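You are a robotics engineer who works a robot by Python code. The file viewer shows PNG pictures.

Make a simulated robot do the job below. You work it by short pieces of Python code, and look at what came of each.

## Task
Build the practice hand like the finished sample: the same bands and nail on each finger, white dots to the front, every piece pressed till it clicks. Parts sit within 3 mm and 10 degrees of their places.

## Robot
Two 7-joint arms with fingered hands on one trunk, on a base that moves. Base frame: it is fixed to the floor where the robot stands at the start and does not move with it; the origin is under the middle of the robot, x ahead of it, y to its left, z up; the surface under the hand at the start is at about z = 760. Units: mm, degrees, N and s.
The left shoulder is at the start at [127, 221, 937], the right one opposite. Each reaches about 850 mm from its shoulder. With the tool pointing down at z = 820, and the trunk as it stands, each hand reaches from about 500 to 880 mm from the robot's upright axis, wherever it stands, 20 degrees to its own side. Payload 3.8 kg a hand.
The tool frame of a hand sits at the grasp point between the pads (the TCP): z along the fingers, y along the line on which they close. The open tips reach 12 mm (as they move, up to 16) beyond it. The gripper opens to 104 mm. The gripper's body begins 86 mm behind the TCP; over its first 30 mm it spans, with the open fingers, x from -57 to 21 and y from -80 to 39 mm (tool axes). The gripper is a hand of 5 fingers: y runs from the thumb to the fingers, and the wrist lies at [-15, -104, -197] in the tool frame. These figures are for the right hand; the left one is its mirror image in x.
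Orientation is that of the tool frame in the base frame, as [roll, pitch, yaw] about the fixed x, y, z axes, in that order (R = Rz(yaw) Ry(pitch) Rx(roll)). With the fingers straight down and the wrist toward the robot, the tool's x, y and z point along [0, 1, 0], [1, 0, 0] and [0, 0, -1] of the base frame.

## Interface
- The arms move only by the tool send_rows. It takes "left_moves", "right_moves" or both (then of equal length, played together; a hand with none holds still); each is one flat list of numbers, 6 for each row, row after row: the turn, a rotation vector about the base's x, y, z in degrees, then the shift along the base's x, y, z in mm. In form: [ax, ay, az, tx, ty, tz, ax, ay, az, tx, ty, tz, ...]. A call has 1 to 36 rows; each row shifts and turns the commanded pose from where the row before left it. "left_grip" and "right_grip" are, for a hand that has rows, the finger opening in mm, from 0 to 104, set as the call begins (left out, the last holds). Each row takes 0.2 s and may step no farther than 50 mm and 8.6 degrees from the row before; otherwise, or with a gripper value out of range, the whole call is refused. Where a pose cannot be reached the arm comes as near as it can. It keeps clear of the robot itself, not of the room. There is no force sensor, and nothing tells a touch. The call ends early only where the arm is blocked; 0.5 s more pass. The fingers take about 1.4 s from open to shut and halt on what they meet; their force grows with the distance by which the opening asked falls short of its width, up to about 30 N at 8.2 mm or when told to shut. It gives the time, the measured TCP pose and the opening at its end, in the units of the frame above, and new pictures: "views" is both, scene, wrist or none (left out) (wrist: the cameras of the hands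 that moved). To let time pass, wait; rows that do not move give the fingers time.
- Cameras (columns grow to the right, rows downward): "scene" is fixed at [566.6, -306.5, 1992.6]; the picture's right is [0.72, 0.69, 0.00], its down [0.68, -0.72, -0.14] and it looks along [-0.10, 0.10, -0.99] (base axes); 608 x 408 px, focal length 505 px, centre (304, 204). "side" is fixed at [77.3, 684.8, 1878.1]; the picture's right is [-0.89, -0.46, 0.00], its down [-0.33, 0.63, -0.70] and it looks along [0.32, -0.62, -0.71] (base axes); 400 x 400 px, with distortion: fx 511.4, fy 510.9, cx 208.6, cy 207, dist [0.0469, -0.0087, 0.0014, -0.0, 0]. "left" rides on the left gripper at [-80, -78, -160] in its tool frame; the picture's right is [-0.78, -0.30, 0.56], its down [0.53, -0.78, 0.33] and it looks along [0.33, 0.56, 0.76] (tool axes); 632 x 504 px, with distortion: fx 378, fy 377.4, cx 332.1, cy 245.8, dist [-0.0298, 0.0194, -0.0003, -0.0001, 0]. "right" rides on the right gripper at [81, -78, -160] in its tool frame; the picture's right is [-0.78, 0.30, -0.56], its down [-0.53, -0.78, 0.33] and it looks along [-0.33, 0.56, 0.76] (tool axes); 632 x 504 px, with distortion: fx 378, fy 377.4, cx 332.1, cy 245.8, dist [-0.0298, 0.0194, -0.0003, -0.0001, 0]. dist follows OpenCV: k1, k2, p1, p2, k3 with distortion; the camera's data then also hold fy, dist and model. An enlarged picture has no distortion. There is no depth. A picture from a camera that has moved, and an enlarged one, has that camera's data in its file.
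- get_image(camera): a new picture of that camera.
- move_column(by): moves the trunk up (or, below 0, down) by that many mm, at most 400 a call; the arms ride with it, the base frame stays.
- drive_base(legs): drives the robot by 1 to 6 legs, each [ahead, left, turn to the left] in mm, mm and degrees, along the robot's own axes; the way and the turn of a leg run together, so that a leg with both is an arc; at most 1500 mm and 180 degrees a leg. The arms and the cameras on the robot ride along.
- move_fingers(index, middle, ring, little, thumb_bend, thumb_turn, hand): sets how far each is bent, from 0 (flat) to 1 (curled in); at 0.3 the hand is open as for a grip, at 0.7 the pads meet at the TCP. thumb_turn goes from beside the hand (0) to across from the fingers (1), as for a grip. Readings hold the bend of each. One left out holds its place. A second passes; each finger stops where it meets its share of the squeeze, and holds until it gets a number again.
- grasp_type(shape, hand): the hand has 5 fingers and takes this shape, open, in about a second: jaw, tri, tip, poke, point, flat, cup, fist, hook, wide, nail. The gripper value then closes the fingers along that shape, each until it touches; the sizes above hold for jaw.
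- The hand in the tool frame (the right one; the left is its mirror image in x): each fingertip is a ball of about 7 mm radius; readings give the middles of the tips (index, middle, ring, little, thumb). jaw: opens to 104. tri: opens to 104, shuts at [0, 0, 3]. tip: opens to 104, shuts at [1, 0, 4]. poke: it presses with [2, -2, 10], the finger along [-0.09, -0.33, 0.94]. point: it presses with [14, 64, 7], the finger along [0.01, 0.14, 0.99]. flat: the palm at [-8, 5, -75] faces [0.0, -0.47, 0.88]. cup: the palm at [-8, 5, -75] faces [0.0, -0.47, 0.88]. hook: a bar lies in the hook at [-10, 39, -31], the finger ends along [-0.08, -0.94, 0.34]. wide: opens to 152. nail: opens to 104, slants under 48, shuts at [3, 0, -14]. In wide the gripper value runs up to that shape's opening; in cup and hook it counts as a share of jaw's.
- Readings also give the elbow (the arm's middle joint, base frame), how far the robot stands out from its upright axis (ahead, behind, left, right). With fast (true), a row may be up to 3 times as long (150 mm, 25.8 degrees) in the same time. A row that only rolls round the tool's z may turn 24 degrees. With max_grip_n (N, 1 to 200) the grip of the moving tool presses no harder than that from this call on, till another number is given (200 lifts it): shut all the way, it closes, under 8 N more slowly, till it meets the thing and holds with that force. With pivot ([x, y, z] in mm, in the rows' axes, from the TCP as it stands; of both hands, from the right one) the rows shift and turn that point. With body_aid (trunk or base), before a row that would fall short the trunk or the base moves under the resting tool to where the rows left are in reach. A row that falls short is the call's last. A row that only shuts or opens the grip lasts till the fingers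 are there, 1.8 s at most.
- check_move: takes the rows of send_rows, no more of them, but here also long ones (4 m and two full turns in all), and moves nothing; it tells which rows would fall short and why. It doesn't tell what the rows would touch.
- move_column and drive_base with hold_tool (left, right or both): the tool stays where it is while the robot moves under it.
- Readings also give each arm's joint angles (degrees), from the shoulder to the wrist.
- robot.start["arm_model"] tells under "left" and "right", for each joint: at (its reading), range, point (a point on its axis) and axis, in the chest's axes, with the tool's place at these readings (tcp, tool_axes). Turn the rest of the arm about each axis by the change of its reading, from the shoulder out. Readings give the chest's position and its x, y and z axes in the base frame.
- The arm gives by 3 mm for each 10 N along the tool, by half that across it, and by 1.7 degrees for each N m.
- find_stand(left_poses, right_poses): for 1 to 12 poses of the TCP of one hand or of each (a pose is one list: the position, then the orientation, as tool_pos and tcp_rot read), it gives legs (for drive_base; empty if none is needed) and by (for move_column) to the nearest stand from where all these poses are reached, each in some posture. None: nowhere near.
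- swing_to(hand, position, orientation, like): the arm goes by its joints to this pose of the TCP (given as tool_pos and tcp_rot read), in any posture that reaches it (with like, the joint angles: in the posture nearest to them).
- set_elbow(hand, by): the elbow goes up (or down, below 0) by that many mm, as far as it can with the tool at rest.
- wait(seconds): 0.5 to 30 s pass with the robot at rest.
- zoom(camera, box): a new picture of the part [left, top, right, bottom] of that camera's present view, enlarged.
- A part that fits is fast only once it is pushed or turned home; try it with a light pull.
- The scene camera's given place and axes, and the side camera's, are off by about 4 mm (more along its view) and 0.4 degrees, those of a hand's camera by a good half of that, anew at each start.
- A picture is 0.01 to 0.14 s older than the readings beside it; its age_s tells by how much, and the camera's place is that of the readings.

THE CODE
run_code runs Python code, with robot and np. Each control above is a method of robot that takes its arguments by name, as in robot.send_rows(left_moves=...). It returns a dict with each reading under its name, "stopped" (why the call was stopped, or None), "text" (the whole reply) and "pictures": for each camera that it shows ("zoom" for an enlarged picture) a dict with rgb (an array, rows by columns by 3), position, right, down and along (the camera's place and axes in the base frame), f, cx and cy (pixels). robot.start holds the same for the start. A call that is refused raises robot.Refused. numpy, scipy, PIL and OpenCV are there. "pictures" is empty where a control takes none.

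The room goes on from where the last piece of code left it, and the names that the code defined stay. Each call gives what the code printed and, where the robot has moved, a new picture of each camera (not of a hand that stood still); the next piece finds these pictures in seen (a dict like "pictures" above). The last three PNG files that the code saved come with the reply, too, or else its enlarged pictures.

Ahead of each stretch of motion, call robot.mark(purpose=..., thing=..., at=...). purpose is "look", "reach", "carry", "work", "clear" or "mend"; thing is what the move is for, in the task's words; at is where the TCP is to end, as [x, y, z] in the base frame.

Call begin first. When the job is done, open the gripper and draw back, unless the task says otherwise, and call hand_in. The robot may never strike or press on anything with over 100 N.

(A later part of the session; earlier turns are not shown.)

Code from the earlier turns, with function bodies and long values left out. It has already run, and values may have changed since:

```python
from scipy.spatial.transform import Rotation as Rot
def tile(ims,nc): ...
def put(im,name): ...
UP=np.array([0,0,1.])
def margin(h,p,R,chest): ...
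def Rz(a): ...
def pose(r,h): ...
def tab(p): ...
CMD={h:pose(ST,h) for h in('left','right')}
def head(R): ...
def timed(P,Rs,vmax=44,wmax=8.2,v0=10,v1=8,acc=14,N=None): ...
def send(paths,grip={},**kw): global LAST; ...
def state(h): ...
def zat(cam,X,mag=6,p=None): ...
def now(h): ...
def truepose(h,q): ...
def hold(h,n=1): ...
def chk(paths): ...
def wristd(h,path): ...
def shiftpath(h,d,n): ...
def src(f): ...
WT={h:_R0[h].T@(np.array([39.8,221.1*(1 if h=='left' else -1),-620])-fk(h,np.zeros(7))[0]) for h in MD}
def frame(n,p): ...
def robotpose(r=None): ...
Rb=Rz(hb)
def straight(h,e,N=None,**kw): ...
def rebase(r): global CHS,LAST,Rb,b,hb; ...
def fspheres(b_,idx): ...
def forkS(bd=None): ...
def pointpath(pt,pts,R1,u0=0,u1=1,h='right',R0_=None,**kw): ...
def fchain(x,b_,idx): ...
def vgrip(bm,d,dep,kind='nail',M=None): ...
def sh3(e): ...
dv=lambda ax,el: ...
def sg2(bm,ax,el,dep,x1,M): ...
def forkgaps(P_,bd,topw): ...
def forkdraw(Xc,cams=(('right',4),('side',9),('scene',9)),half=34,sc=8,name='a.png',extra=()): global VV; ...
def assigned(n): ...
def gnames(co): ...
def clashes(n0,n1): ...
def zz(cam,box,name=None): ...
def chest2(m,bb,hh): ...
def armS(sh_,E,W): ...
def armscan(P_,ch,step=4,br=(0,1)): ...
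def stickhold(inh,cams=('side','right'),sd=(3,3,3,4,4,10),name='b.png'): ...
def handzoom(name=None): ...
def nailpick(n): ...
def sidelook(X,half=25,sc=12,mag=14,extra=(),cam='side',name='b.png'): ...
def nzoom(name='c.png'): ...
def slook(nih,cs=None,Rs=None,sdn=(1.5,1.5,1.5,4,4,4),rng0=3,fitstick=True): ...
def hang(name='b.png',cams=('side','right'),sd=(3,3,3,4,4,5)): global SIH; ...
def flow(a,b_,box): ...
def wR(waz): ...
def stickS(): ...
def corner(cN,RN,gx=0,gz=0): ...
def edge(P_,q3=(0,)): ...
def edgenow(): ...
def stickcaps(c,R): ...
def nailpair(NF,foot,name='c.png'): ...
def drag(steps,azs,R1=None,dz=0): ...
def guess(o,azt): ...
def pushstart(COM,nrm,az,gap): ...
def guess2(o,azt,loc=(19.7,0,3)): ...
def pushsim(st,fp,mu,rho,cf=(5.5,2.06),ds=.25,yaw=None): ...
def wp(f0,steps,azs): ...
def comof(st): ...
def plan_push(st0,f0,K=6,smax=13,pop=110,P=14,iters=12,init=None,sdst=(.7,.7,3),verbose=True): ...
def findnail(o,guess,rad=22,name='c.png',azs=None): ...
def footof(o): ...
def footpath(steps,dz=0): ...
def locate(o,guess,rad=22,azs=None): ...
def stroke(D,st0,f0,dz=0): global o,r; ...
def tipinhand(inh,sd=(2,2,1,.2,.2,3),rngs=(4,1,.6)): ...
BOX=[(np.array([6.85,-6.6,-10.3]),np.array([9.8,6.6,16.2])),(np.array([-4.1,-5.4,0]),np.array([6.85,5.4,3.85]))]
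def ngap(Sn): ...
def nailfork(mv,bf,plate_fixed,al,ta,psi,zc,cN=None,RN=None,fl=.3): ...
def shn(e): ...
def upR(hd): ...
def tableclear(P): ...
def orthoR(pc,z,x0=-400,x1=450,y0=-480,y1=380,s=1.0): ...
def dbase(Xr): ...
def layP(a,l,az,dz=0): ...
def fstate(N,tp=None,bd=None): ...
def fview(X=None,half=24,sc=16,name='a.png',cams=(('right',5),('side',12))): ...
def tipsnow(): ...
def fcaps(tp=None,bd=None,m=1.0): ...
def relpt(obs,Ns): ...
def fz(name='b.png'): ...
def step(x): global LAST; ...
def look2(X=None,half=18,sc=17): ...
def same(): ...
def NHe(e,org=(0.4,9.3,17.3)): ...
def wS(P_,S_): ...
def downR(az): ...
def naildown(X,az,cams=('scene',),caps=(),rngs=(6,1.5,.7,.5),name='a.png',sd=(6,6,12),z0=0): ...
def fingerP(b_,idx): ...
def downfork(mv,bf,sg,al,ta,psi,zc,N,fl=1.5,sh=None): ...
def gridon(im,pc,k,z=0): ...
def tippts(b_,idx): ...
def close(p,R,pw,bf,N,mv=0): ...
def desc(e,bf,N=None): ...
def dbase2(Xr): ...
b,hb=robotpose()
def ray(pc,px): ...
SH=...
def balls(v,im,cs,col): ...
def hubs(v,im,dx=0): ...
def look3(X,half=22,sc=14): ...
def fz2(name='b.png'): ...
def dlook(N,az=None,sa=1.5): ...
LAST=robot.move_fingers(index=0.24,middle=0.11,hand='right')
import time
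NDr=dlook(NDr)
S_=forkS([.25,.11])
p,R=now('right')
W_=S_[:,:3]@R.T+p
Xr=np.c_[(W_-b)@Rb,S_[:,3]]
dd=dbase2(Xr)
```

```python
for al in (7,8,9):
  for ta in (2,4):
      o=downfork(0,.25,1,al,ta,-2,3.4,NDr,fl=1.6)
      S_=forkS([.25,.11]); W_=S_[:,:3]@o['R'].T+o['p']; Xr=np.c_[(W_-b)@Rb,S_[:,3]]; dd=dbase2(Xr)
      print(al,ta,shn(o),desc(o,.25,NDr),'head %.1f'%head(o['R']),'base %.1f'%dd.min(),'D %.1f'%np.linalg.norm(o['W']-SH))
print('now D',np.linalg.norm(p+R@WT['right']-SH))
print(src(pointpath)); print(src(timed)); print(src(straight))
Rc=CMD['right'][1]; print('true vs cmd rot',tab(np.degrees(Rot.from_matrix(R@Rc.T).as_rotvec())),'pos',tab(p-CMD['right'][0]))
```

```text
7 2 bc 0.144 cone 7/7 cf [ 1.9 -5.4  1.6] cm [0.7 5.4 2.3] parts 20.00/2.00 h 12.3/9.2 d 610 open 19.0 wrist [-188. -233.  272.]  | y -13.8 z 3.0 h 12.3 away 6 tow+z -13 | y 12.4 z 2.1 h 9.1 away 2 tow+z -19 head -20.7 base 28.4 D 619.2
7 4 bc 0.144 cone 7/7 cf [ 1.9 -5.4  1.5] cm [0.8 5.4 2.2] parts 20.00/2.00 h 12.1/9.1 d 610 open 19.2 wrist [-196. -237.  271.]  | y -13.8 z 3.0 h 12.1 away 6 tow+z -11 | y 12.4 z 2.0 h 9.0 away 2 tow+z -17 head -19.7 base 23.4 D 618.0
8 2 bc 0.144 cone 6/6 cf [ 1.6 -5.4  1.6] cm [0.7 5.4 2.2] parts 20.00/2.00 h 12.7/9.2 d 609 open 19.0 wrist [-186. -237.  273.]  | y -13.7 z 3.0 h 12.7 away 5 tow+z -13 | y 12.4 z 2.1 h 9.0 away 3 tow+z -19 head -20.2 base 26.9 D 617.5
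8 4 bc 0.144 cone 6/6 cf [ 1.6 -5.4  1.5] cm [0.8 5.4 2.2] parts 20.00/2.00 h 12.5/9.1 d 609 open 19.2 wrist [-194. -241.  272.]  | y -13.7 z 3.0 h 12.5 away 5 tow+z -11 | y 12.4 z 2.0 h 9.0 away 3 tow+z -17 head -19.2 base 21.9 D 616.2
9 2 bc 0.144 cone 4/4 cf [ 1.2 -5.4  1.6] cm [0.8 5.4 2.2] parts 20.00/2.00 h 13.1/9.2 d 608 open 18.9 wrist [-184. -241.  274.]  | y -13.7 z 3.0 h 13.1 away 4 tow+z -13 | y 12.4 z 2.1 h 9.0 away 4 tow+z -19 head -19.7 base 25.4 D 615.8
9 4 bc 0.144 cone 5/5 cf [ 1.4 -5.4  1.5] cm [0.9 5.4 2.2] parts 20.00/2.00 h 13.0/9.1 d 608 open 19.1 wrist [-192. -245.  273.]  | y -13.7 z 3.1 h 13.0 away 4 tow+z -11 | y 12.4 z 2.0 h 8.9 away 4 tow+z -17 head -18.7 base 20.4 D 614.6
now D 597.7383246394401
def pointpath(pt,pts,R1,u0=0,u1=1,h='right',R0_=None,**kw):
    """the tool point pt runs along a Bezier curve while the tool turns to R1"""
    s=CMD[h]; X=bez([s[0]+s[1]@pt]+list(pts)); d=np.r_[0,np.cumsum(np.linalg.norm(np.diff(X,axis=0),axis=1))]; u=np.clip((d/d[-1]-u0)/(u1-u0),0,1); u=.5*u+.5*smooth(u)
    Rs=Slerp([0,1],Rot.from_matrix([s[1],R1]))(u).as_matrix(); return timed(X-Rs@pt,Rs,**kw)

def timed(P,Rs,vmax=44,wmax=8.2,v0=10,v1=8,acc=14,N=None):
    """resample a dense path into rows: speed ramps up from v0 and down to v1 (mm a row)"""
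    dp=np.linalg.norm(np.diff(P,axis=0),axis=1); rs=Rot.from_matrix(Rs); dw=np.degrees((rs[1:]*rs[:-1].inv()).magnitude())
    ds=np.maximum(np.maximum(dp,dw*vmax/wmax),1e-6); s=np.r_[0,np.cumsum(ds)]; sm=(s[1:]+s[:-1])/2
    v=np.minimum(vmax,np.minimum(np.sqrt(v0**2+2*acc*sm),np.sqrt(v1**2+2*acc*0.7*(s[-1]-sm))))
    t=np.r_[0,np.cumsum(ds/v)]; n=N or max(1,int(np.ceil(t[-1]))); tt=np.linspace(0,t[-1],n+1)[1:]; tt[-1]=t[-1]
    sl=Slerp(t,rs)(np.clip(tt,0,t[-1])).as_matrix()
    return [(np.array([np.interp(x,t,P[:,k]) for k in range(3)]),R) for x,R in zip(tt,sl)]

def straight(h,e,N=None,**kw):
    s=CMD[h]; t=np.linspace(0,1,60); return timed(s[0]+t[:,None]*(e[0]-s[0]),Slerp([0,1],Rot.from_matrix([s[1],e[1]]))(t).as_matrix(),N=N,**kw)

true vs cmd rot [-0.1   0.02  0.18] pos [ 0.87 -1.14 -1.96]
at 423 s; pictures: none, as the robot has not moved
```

```python
E1=downfork(0,.25,1,8,2,-2,3.4,NDr,fl=1.6)
offR=now('right')[0]-CMD['right'][0]
ptF=np.array([-2.,72,0])
tgt=E1['p']-E1['pw']*2.4+UP*4-offR
Pf=tgt+E1['R']@ptF
s0=CMD['right'][0]+CMD['right'][1]@ptF
print(tab(s0),tab(Pf))
path=pointpath(ptF,[np.r_[Pf[:2],s0[2]+2],np.r_[Pf[:2],s0[2]+2],np.r_[Pf[:2],s0[2]],Pf],E1['R'],0,.55,vmax=14,wmax=6,v0=5,v1=4,acc=6)
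for p_,R_ in path:
    pt_=p_+offR; S_=forkS([.25,.11]); Sn=np.c_[(S_[:,:3]@R_.T+pt_-NDr[0])@NDr[1],S_[:,3],0*S_[:,3]]
    Xr=np.c_[(S_[:,:3]@R_.T+pt_-b)@Rb,S_[:,3]]
    print(tab(p_),round(head(R_),1),'gap nail %.1f'%ngap(Sn)[0],'base %.1f'%dbase2(Xr).min(),'D %.1f'%np.linalg.norm(p_+R_@WT['right']-SH))
print(chk({'right':path}))
```

```text
[-147.38 -273.01   32.46] [-160.88 -272.85   18.23]
[-212.6  -273.7    68.27] 2.5 gap nail 12.4 base 23.8 D 595.6
[-214.7  -268.14   69.63] -2.6 gap nail 13.2 base 25.0 D 595.7
[-216.   -262.26   70.97] -8.1 gap nail 14.0 base 26.3 D 595.9
[-216.82 -256.53   72.07] -13.7 gap nail 13.0 base 27.4 D 596.5
[-216.86 -251.25   71.03] -19.1 gap nail 9.8 base 28.3 D 599.0
[-216.71 -250.25   63.31] -20.2 gap nail 3.9 base 28.3 D 606.8
[-216.71 -250.25   57.73] -20.2 gap nail 2.1 base 28.2 D 612.2
True
at 423 s; pictures: scene, side
```

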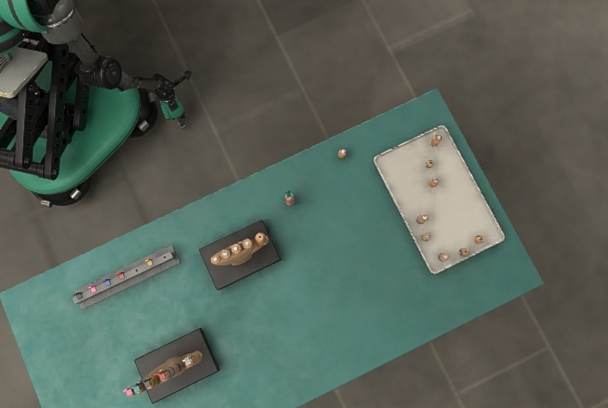

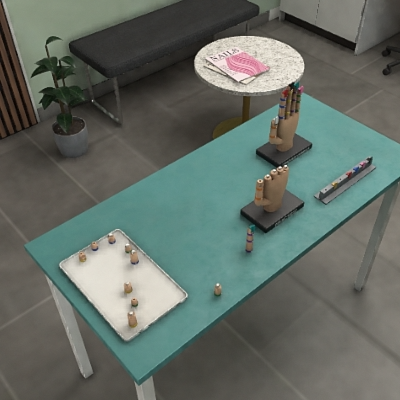

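```python
robot.mark(purpose='mend',thing='white nail',at=[float(x) for x in E1['p']])
r=send({'right':path},max_grip_n=5)
print(r['right_bend'],r['right_fingertips'][:2])
NDr=dlook(NDr); fstate(NDr,bd=[.25,.11])
fview(NDr[0],half=30,sc=12,cams=(('right',5),('scene',14)))
```

```text
right t 424.3 tab [-216.81 -250.62   54.9 ] head -19.9 err [-0.1  -0.36 -2.83] rot [ 0.35 -0.04  0.01] open 34.8 q [ 16.  10.  17.  32.  35. -34. 108.] chest z 889.0
[0.24, 0.11, 0.95, 0.95, 0.85, 1.0] [[6.8, 66.8, -1.8], [-11.6, 90.1, -7.6]]
('right',) nail [-153.16 -277.2     9.8 ] top end az (table) -150.6
index [ -8.3 -18.1   3.8] middle [-4.  14.1 -1.2] [[6.8, 66.8, -1.8], [-11.6, 90.1, -7.6]]
   index ball in nail axes [ -6.8 -16.3   2.4] height 16.6 gap 2.6 at [-2.3 -5.4  1.1] part 20.0
   middle ball in nail axes [-2.9 14.  -2.6] height 12.7 gap 2.0 at [-2.9  5.4  0. ] part 2.0
at 424 s; pictures: scene, right, side, c.png, a.png
```

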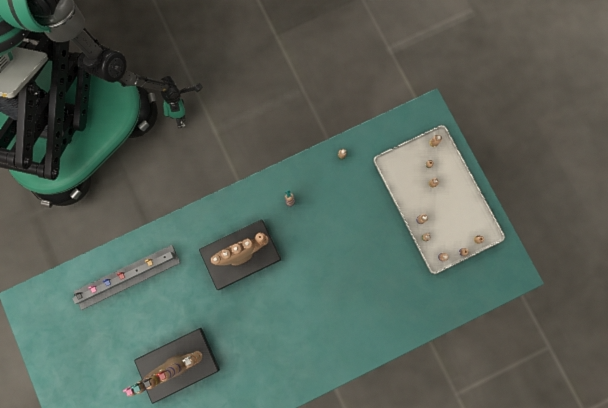

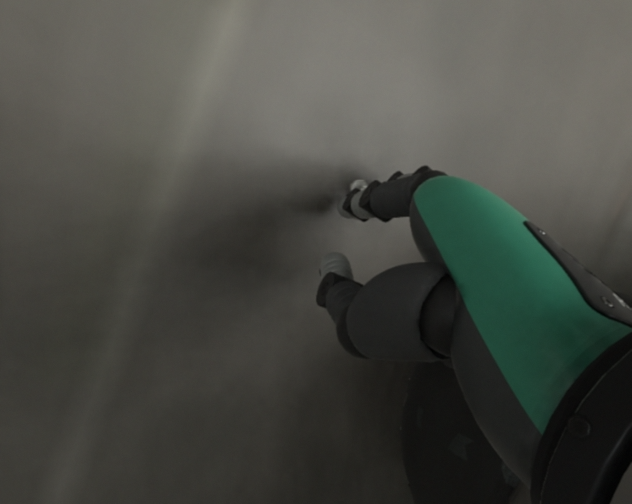

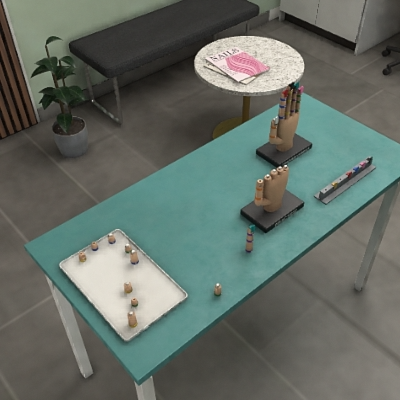

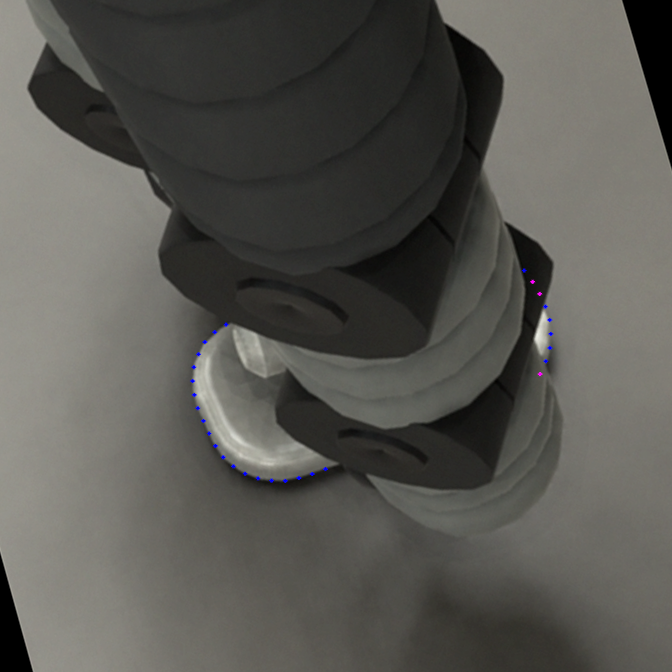

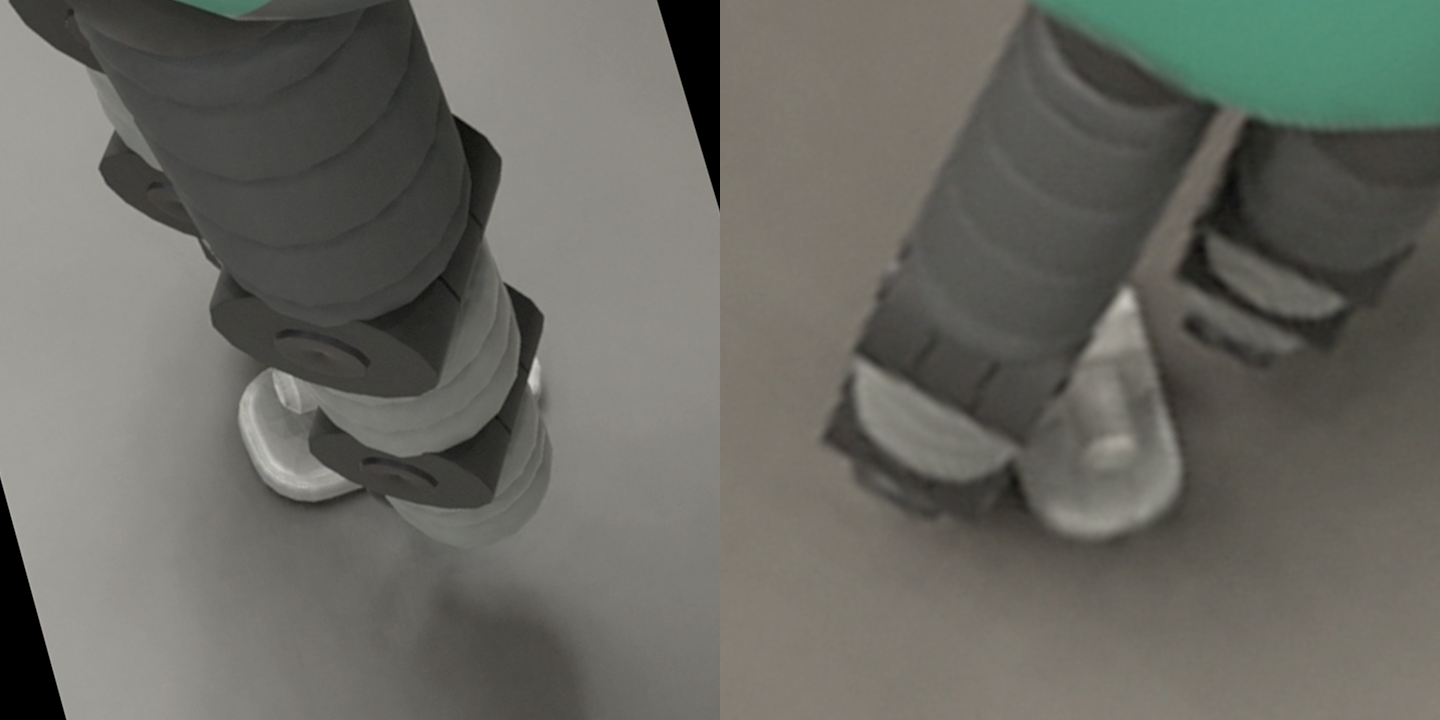

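```python
print(fingerP(.25,1)[3],fingerP(.11,0)[3],fingerP(.15,0)[3])
dI=np.array([7.6,65.2,1.5])-fingerP(.25,1)[3]; dM=np.array([-11.6,90.6,-6.6])-fingerP(.11,0)[3]; print(dI,dM)
def realS(x,idx):
    S=tippts(x,idx); S[:,:3]+=(dI if idx else dM); return S
def pinchres(p,R,N,bf=.25,pw=None):
    toN=lambda S,p:np.c_[(S[:,:3]@R.T+p-N[0])@N[1],S[:,3:]]; pw=N[1][:,1] if pw is None else pw
    Fx=realS(bf,1); g0=ngap(toN(Fx,p))[0]; pp=p.copy()
    for _ in range(7): gf=ngap(toN(Fx,pp)); pp=pp+pw*gf[0]
    for x in np.arange(.09,.25,.001):
        gm=ngap(toN(realS(x,0),pp))
        if gm[0]<0: break
    ln=gm[1]-gf[1]; ln/=np.linalg.norm(ln)
    hs=[(pp+R@realS(x_,i)[17,:3])[2] for x_,i in((bf,1),(x,0))]
    return dict(g0=g0,p=pp,bc=x,cf=gf[1],cm=gm[1],kf=gf[3],km=gm[3],cone=(np.degrees(np.arccos(-gf[2]@ln)),np.degrees(np.arccos(gm[2]@ln))),hs=hs,bi=toN(Fx,pp)[17,:3],bm=toN(realS(x,0),pp)[17,:3])
def shp(e): return f"g0 {e['g0']:.1f} bc {e['bc']:.3f} cf {e['cf'].round(1)} cm {e['cm'].round(1)} parts {e['kf']:.1f}/{e['km']:.1f} cone {e['cone'][0]:.0f}/{e['cone'][1]:.0f} h {e['hs'][0]:.1f}/{e['hs'][1]:.1f} balls {e['bi'].round(1)} {e['bm'].round(1)}"
p,R=now('right'); mid=p+R@ptF
for dpsi in (0,3,6):
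    for dz in (-1,-2):
        R2=Rz(dpsi)@R; p2=mid-R2@ptF+NDr[1][:,2]*dz-UP*4.2
        print(dpsi,dz,shp(pinchres(p2,R2,NDr)))
```

```text
[ 6.95 67.08  0.96] [-11.    91.1   -7.03] [-11.    84.95  -3.07]
[ 0.65 -1.88  0.54] [-0.6  -0.5   0.43]
0 -1 g0 4.3 bc 0.159 cf [ 0.4 -5.4  1.5] cm [-0.1  5.4  3.8] parts 20.0/2.0 cone 13/9 h 13.9/9.9 balls [ -4.1 -13.7   2.8] [-0.1 12.3  4.3]
0 -2 g0 4.3 bc 0.159 cf [ 0.4 -5.4  0.5] cm [-0.1  5.4  3.3] parts 20.0/2.0 cone 15/15 h 13.9/9.9 balls [ -4.1 -13.7   1.8] [-0.1 12.3  3.3]
3 -1 g0 4.5 bc 0.160 cf [ 0.4 -5.4  1.7] cm [-0.2  5.4  3.7] parts 20.0/2.0 cone 11/11 h 13.9/10.0 balls [ -4.1 -13.7   3.4] [-0.2 12.3  3.7]
3 -2 g0 4.5 bc 0.160 cf [ 0.4 -5.4  0.7] cm [-0.2  5.4  2.7] parts 20.0/2.0 cone 11/11 h 13.9/10.0 balls [ -4.1 -13.7   2.4] [-0.2 12.3  2.7]
6 -1 g0 4.6 bc 0.161 cf [ 0.4 -5.4  1.9] cm [-0.2  5.4  3.1] parts 20.0/2.0 cone 7/7 h 13.9/10.0 balls [ -4.1 -13.6   4. ] [-0.2 12.3  3.1]
6 -2 g0 4.6 bc 0.161 cf [ 0.4 -5.4  0.9] cm [-0.2  5.4  2.1] parts 20.0/2.0 cone 7/7 h 13.9/10.0 balls [ -4.1 -13.6   3. ] [-0.2 12.3  2.1]
at 424 s; pictures: none, as the robot has not moved
```

```python
R2=Rz(7)@R; p2=mid-R2@ptF+NDr[1][:,2]*(-1.4)-UP*3.6
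e=pinchres(p2,R2,NDr); print(shp(e))
p3=e['p']-NDr[1][:,1]*0.2
dR=R2@R.T; endp=(p3-(p-CMD['right'][0]),dR@CMD['right'][1])
path=straight('right',endp,N=3)
print([tab(x[0]) for x in path], np.linalg.norm(endp[0]+endp[1]@WT['right']-SH))
if chk({'right':path}):
    robot.mark(purpose='mend',thing='white nail',at=[float(x) for x in p3])
    r=send({'right':path})
    print(r['right_bend'],r['right_fingertips'][:2])
    NDr=dlook(NDr); fstate(NDr,bd=[.25,.11]); print(shp(pinchres(*now('right'),NDr)))
    fview(NDr[0],half=30,sc=12,cams=(('right',5),('scene',14)))
```

```text
g0 4.7 bc 0.161 cf [-0.2 -5.4  1.6] cm [-0.8  5.4  2.5] parts 20.0/2.0 cone 5/5 h 14.5/10.6 balls [ -4.7 -13.5   3.8] [-0.8 12.3  2.5]
[array([-216.34, -253.63,   56.54]), array([-215.88, -257.87,   55.05]), array([-215.6 , -260.45,   54.13])] 614.0445551854496
right t 425.3 tab [-215.81 -262.32   52.4 ] head -13.0 err [-0.21 -1.87 -1.73] rot [ 0.35  0.   -0.09] open 34.8 q [ 17.  10.  15.  30.  35. -32. 103.] chest z 889.0
[0.24, 0.11, 0.95, 0.95, 0.85, 1.0] [[6.8, 66.8, -1.8], [-11.6, 90.1, -7.6]]
('right',) nail [-152.56 -277.69    9.8 ] top end az (table) -152.7
index [ -4.4 -14.5   3.5] middle [-0.1 16.5 -6.5] [[6.8, 66.8, -1.8], [-11.6, 90.1, -7.6]]
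   index ball in nail axes [ -2.9 -13.1   1.9] height 12.7 gap 0.0 at [ 1.6 -5.4  0. ] part 20.0
   middle ball in nail axes [ 1.  16.1 -7.9] height 8.8 gap 4.2 at [ 6.8  6.6 -7.9] part 2.0
g0 1.1 bc 0.161 cf [ 0.1 -5.4  1. ] cm [-0.5  5.4  1.2] parts 20.0/2.0 cone 3/3 h 14.2/10.3 balls [ -4.4 -13.4   3.5] [-0.5 12.3  1.2]
at 425 s; pictures: scene, right, side, c.png, a.png
```

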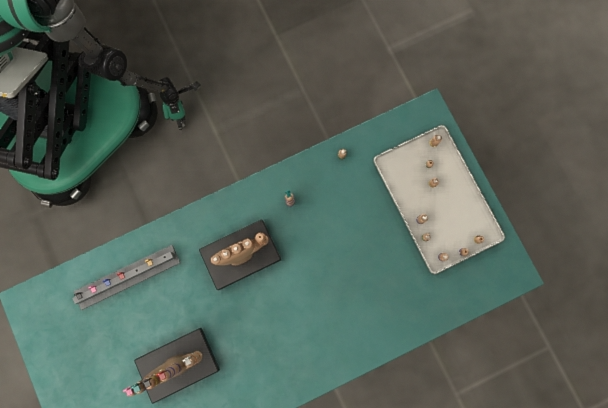

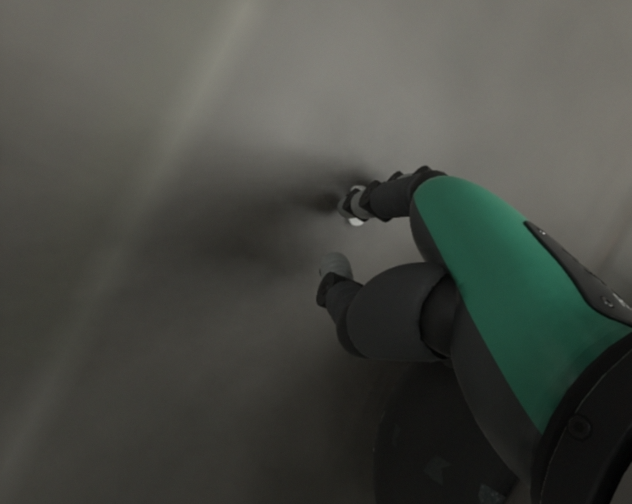

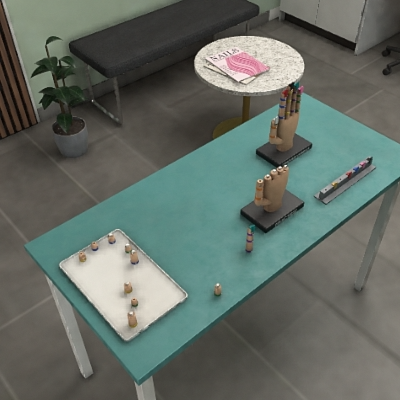

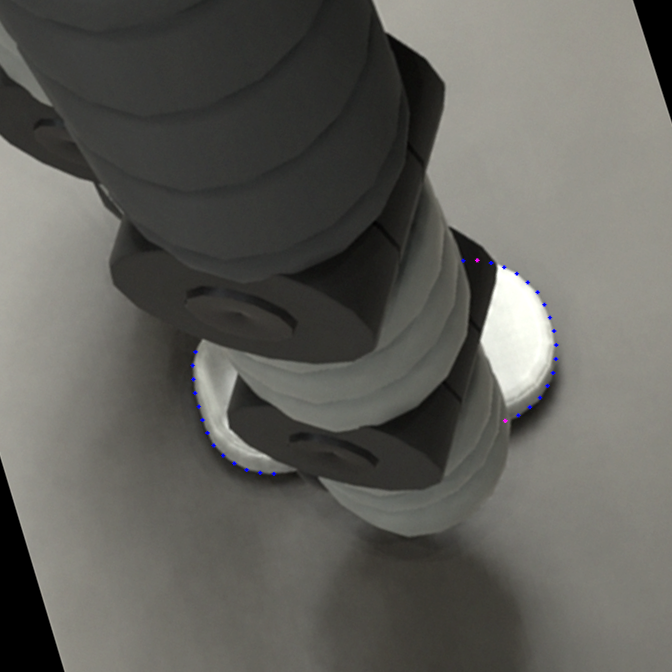

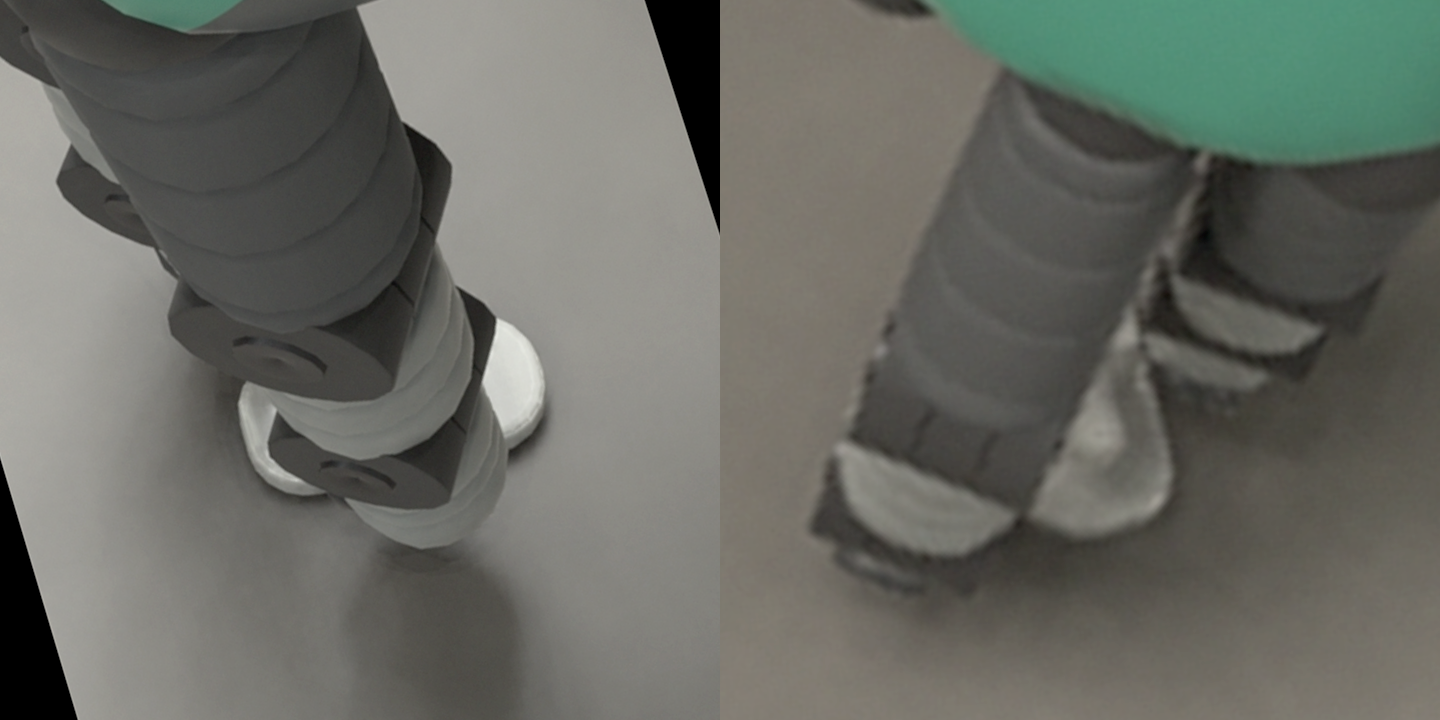

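```python
r=send({'right':shiftpath('right',NDr[1]@[0,.7,.9],1)})
NDr=dlook(NDr); print(shp(pinchres(*now('right'),NDr)))
N_before=NDr
r=robot.move_fingers(middle=.175,hand='right'); LAST=r
print(r['clock'],r['right_bend'],r['right_fingertips'][:2],r['stopped'])
NDr=dlook(NDr,sa=6)
fview(NDr[0],half=30,sc=12,cams=(('right',5),('scene',14)))
```

```text
right t 425.9 tab [-214.97 -261.14   51.5 ] head -12.9 err [ 1.11  0.34 -2.63] rot [0.35 0.   0.01] open 34.8 q [ 16.  10.  15.  31.  34. -33. 103.] chest z 889.0
('right',) nail [-151.06 -278.56    9.8 ] top end az (table) -153.2
index [ -4.7 -14.2   4.5] middle [-0.4 16.7 -5.7] [[6.8, 66.8, -1.8], [-11.6, 90.1, -7.6]]
g0 0.8 bc 0.161 cf [-0.2 -5.4  1.9] cm [-0.7  5.4  2. ] parts 20.0/2.0 cone 3/3 h 14.5/10.5 balls [ -4.7 -13.4   4.5] [-0.7 12.3  2. ]
427.2 [0.24, 0.17, 0.95, 0.95, 0.85, 1.0] [[8.3, 68.3, -1.0], [-10.3, 81.1, 0.3]] None
('right',) nail [-152.69 -278.66    9.8 ] top end az (table) -163.8
index [ -4.4 -12.9   5.4] middle [ 1.5 10.1  0.2] [[8.3, 68.3, -1.0], [-10.3, 81.1, 0.3]]
at 427 s; pictures: scene, side, c.png, a.png
```

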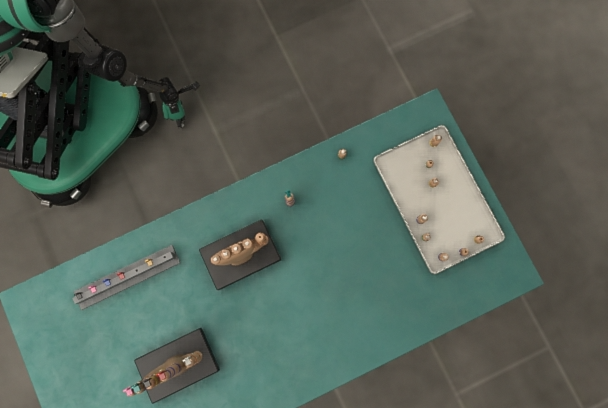

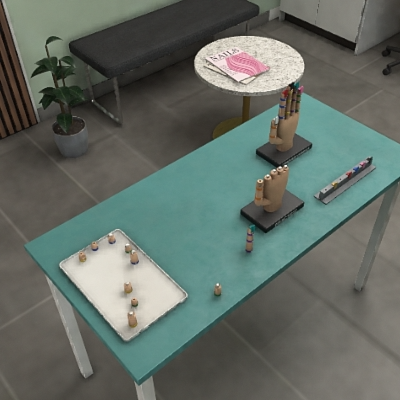

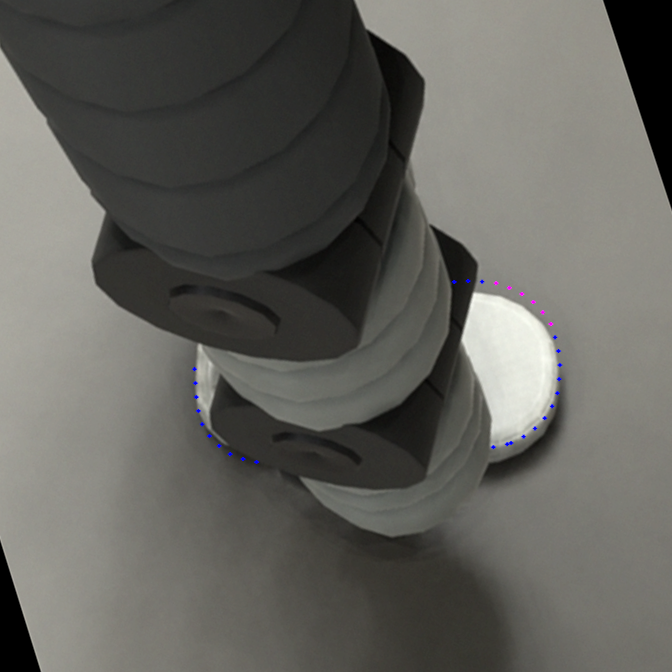

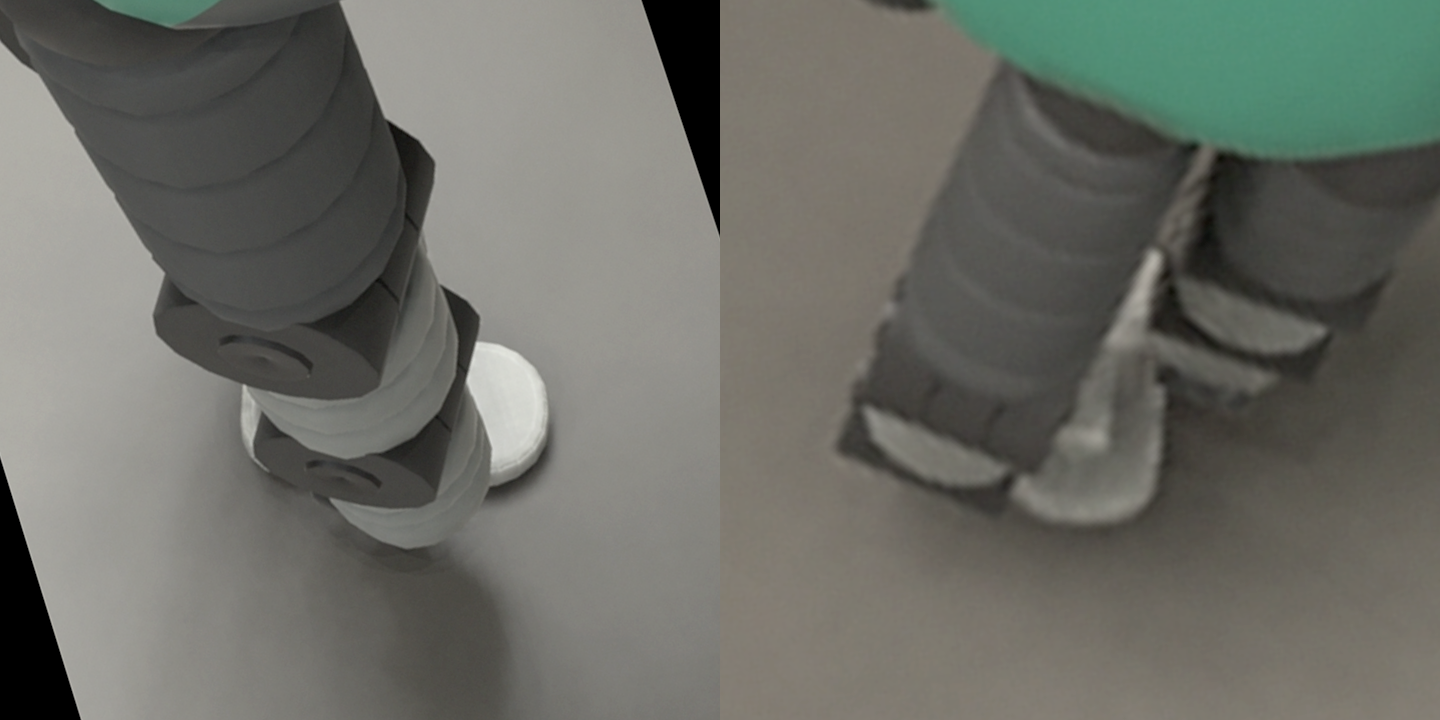

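```python
def tzoom(tp=(0,72,3),mag=6):
    p,R=now('right'); return zat('right',p+R@np.array(tp,float),mag=mag)
z1=tzoom()
for _ in range(2): NDr=dlook(NDr,sa=10)
r=robot.wait(seconds=2); LAST=r; print(r['clock'],r['right_bend'],r['right_fingertips'][:2])
z2=tzoom(); NDr=dlook(NDr,sa=10)
put(tile([z1['rgb'],z2['rgb'],np.clip(128+4*(z2['rgb'].astype(int)-z1['rgb']),0,255).astype(np.uint8)],3),'a.png')
```

```text
('right',) nail [-152.65 -278.69    9.8 ] top end az (table) -170.6
index [ -4.4 -12.2   6.9] middle [ 1.5 10.  -1. ] [[8.3, 68.3, -1.0], [-10.3, 81.1, 0.3]]
('right',) nail [-152.63 -278.83    9.8 ] top end az (table) -171.3
index [ -4.4 -12.3   7. ] middle [ 1.5  9.8 -1.1] [[8.3, 68.3, -1.0], [-10.3, 81.1, 0.3]]
429.2 [0.23, 0.17, 0.95, 0.95, 0.85, 1.0] [[7.0, 67.6, -1.0], [-12.6, 81.1, -3.3]]
('right',) nail [-152.7  -278.79    9.8 ] top end az (table) -169.0
index [ -4.3 -12.6   6.6] middle [-1.6 12.1 -2. ] [[7.0, 67.6, -1.0], [-12.6, 81.1, -3.3]]
at 429 s; pictures: scene, side, c.png, a.png
```

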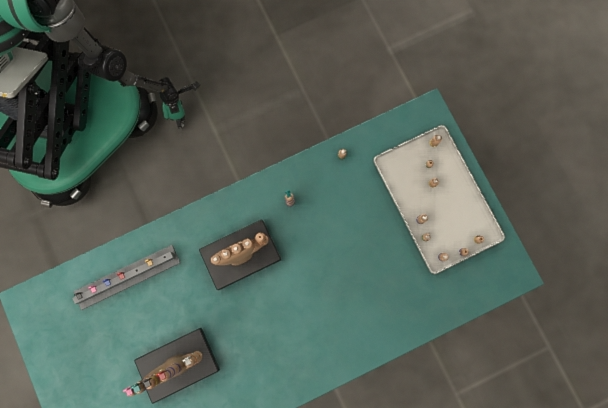

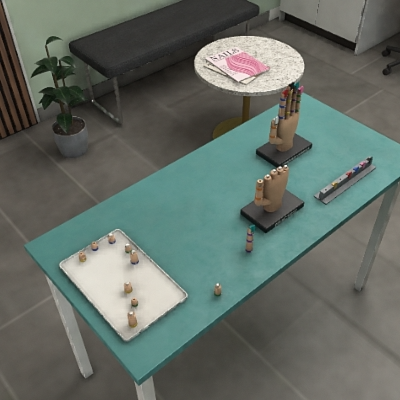

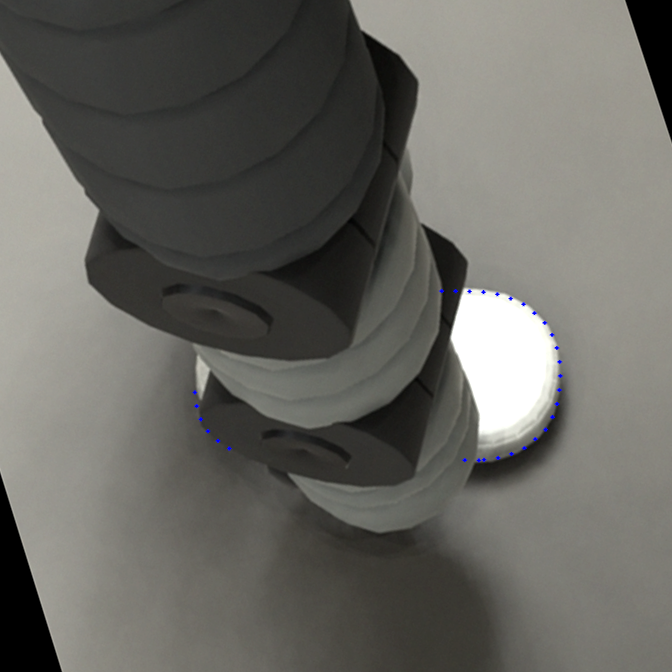

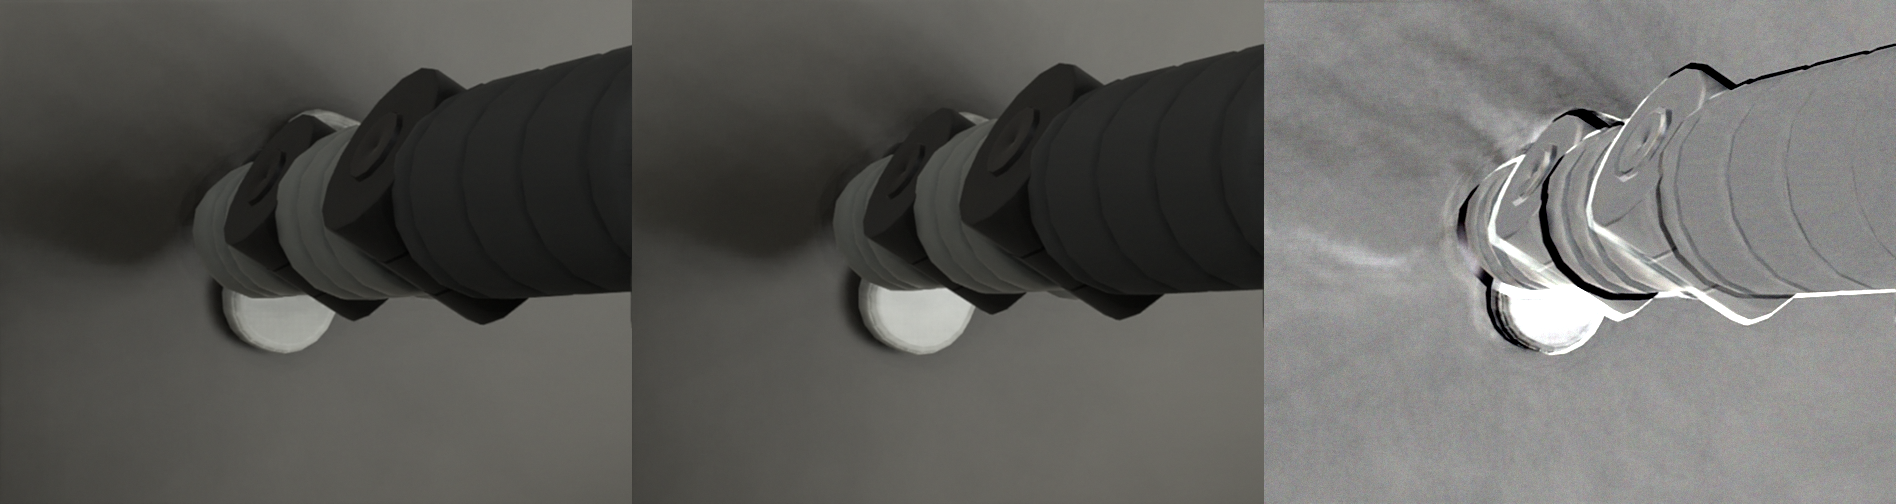

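```python
z3=tzoom()
r=robot.wait(seconds=1.5); LAST=r; print(r['clock'],r['right_bend'],r['right_fingertips'][:2])
z4=tzoom(); NDr=dlook(NDr,sa=10)
df=lambda a,c:np.clip(128+4*(c['rgb'].astype(int)-a['rgb']),0,255).astype(np.uint8)
put(tile([df(z2,z3),df(z3,z4),z4['rgb']],3),'a.png')
```

```text
430.8 [0.24, 0.17, 0.95, 0.95, 0.85, 1.0] [[7.0, 67.3, -2.2], [-11.4, 81.9, -3.2]]
('right',) nail [-152.45 -279.14    9.8 ] top end az (table) -160.8
index [ -4.3 -13.8   4.8] middle [-0.9 11.1 -1.2] [[7.0, 67.3, -2.2], [-11.4, 81.9, -3.2]]
at 431 s; pictures: scene, side, c.png, a.png
```

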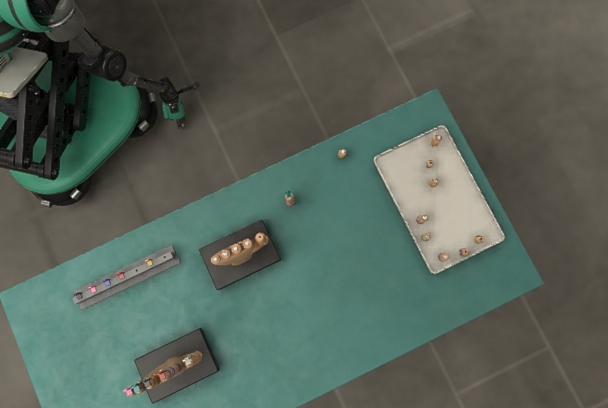

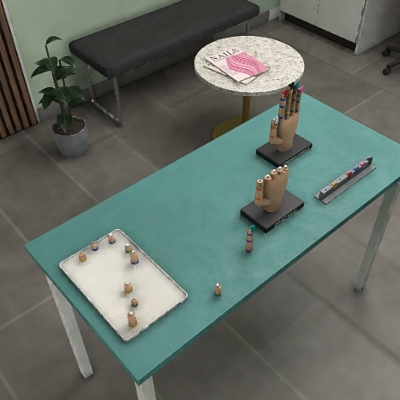

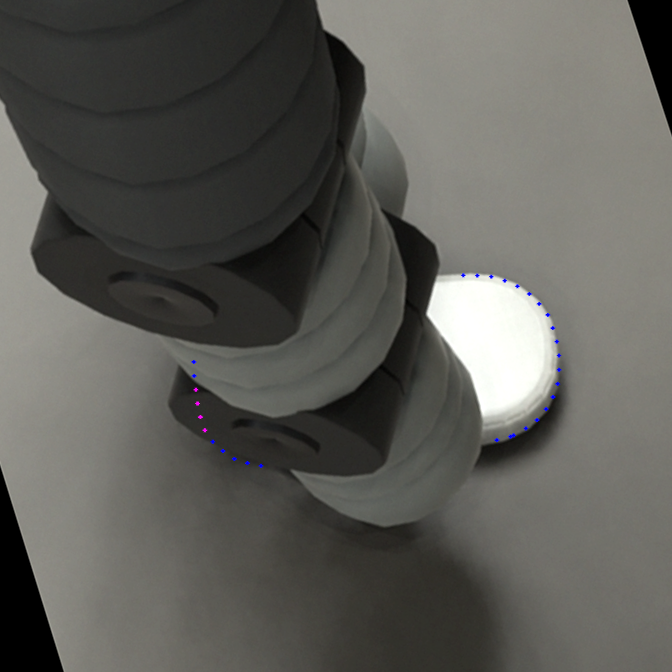

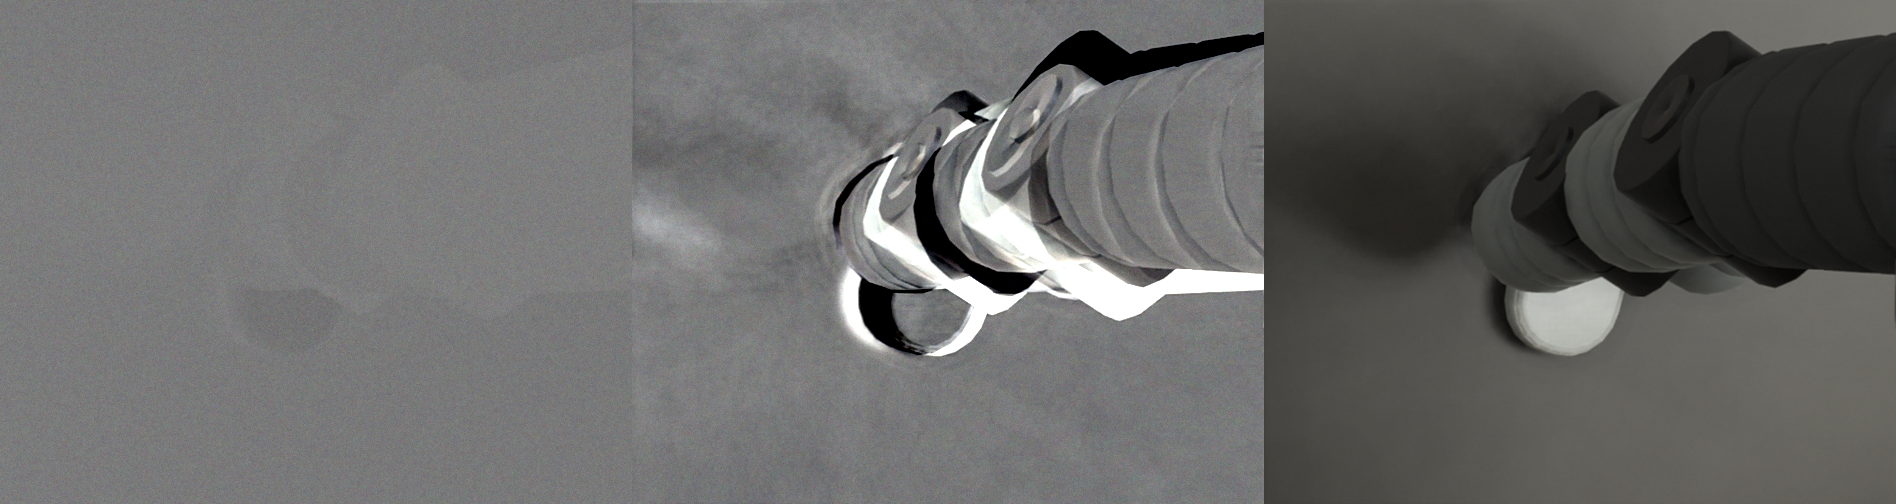

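```python
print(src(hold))
r=send({'right':[CMD['right']]*2},max_grip_n=30); print(r['clock'],r['right_bend'],r['right_fingertips'][:2])
z5=tzoom()
time.sleep(.6)
z6=tzoom(); NDr=dlook(NDr,sa=10)
put(tile([z1['rgb'],z5['rgb'],z6['rgb'],df(z1,z5),df(z1,z6),df(z5,z6)],3),'a.png')
```

```text
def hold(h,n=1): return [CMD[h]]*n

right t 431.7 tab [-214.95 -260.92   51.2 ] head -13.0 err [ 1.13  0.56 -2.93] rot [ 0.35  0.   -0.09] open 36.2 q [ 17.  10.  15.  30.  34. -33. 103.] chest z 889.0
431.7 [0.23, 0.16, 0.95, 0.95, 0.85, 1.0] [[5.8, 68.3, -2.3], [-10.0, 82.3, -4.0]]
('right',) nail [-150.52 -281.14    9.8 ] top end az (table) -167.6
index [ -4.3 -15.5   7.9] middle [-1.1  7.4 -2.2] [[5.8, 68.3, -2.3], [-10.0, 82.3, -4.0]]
at 432 s; pictures: scene, side, c.png, a.png
```

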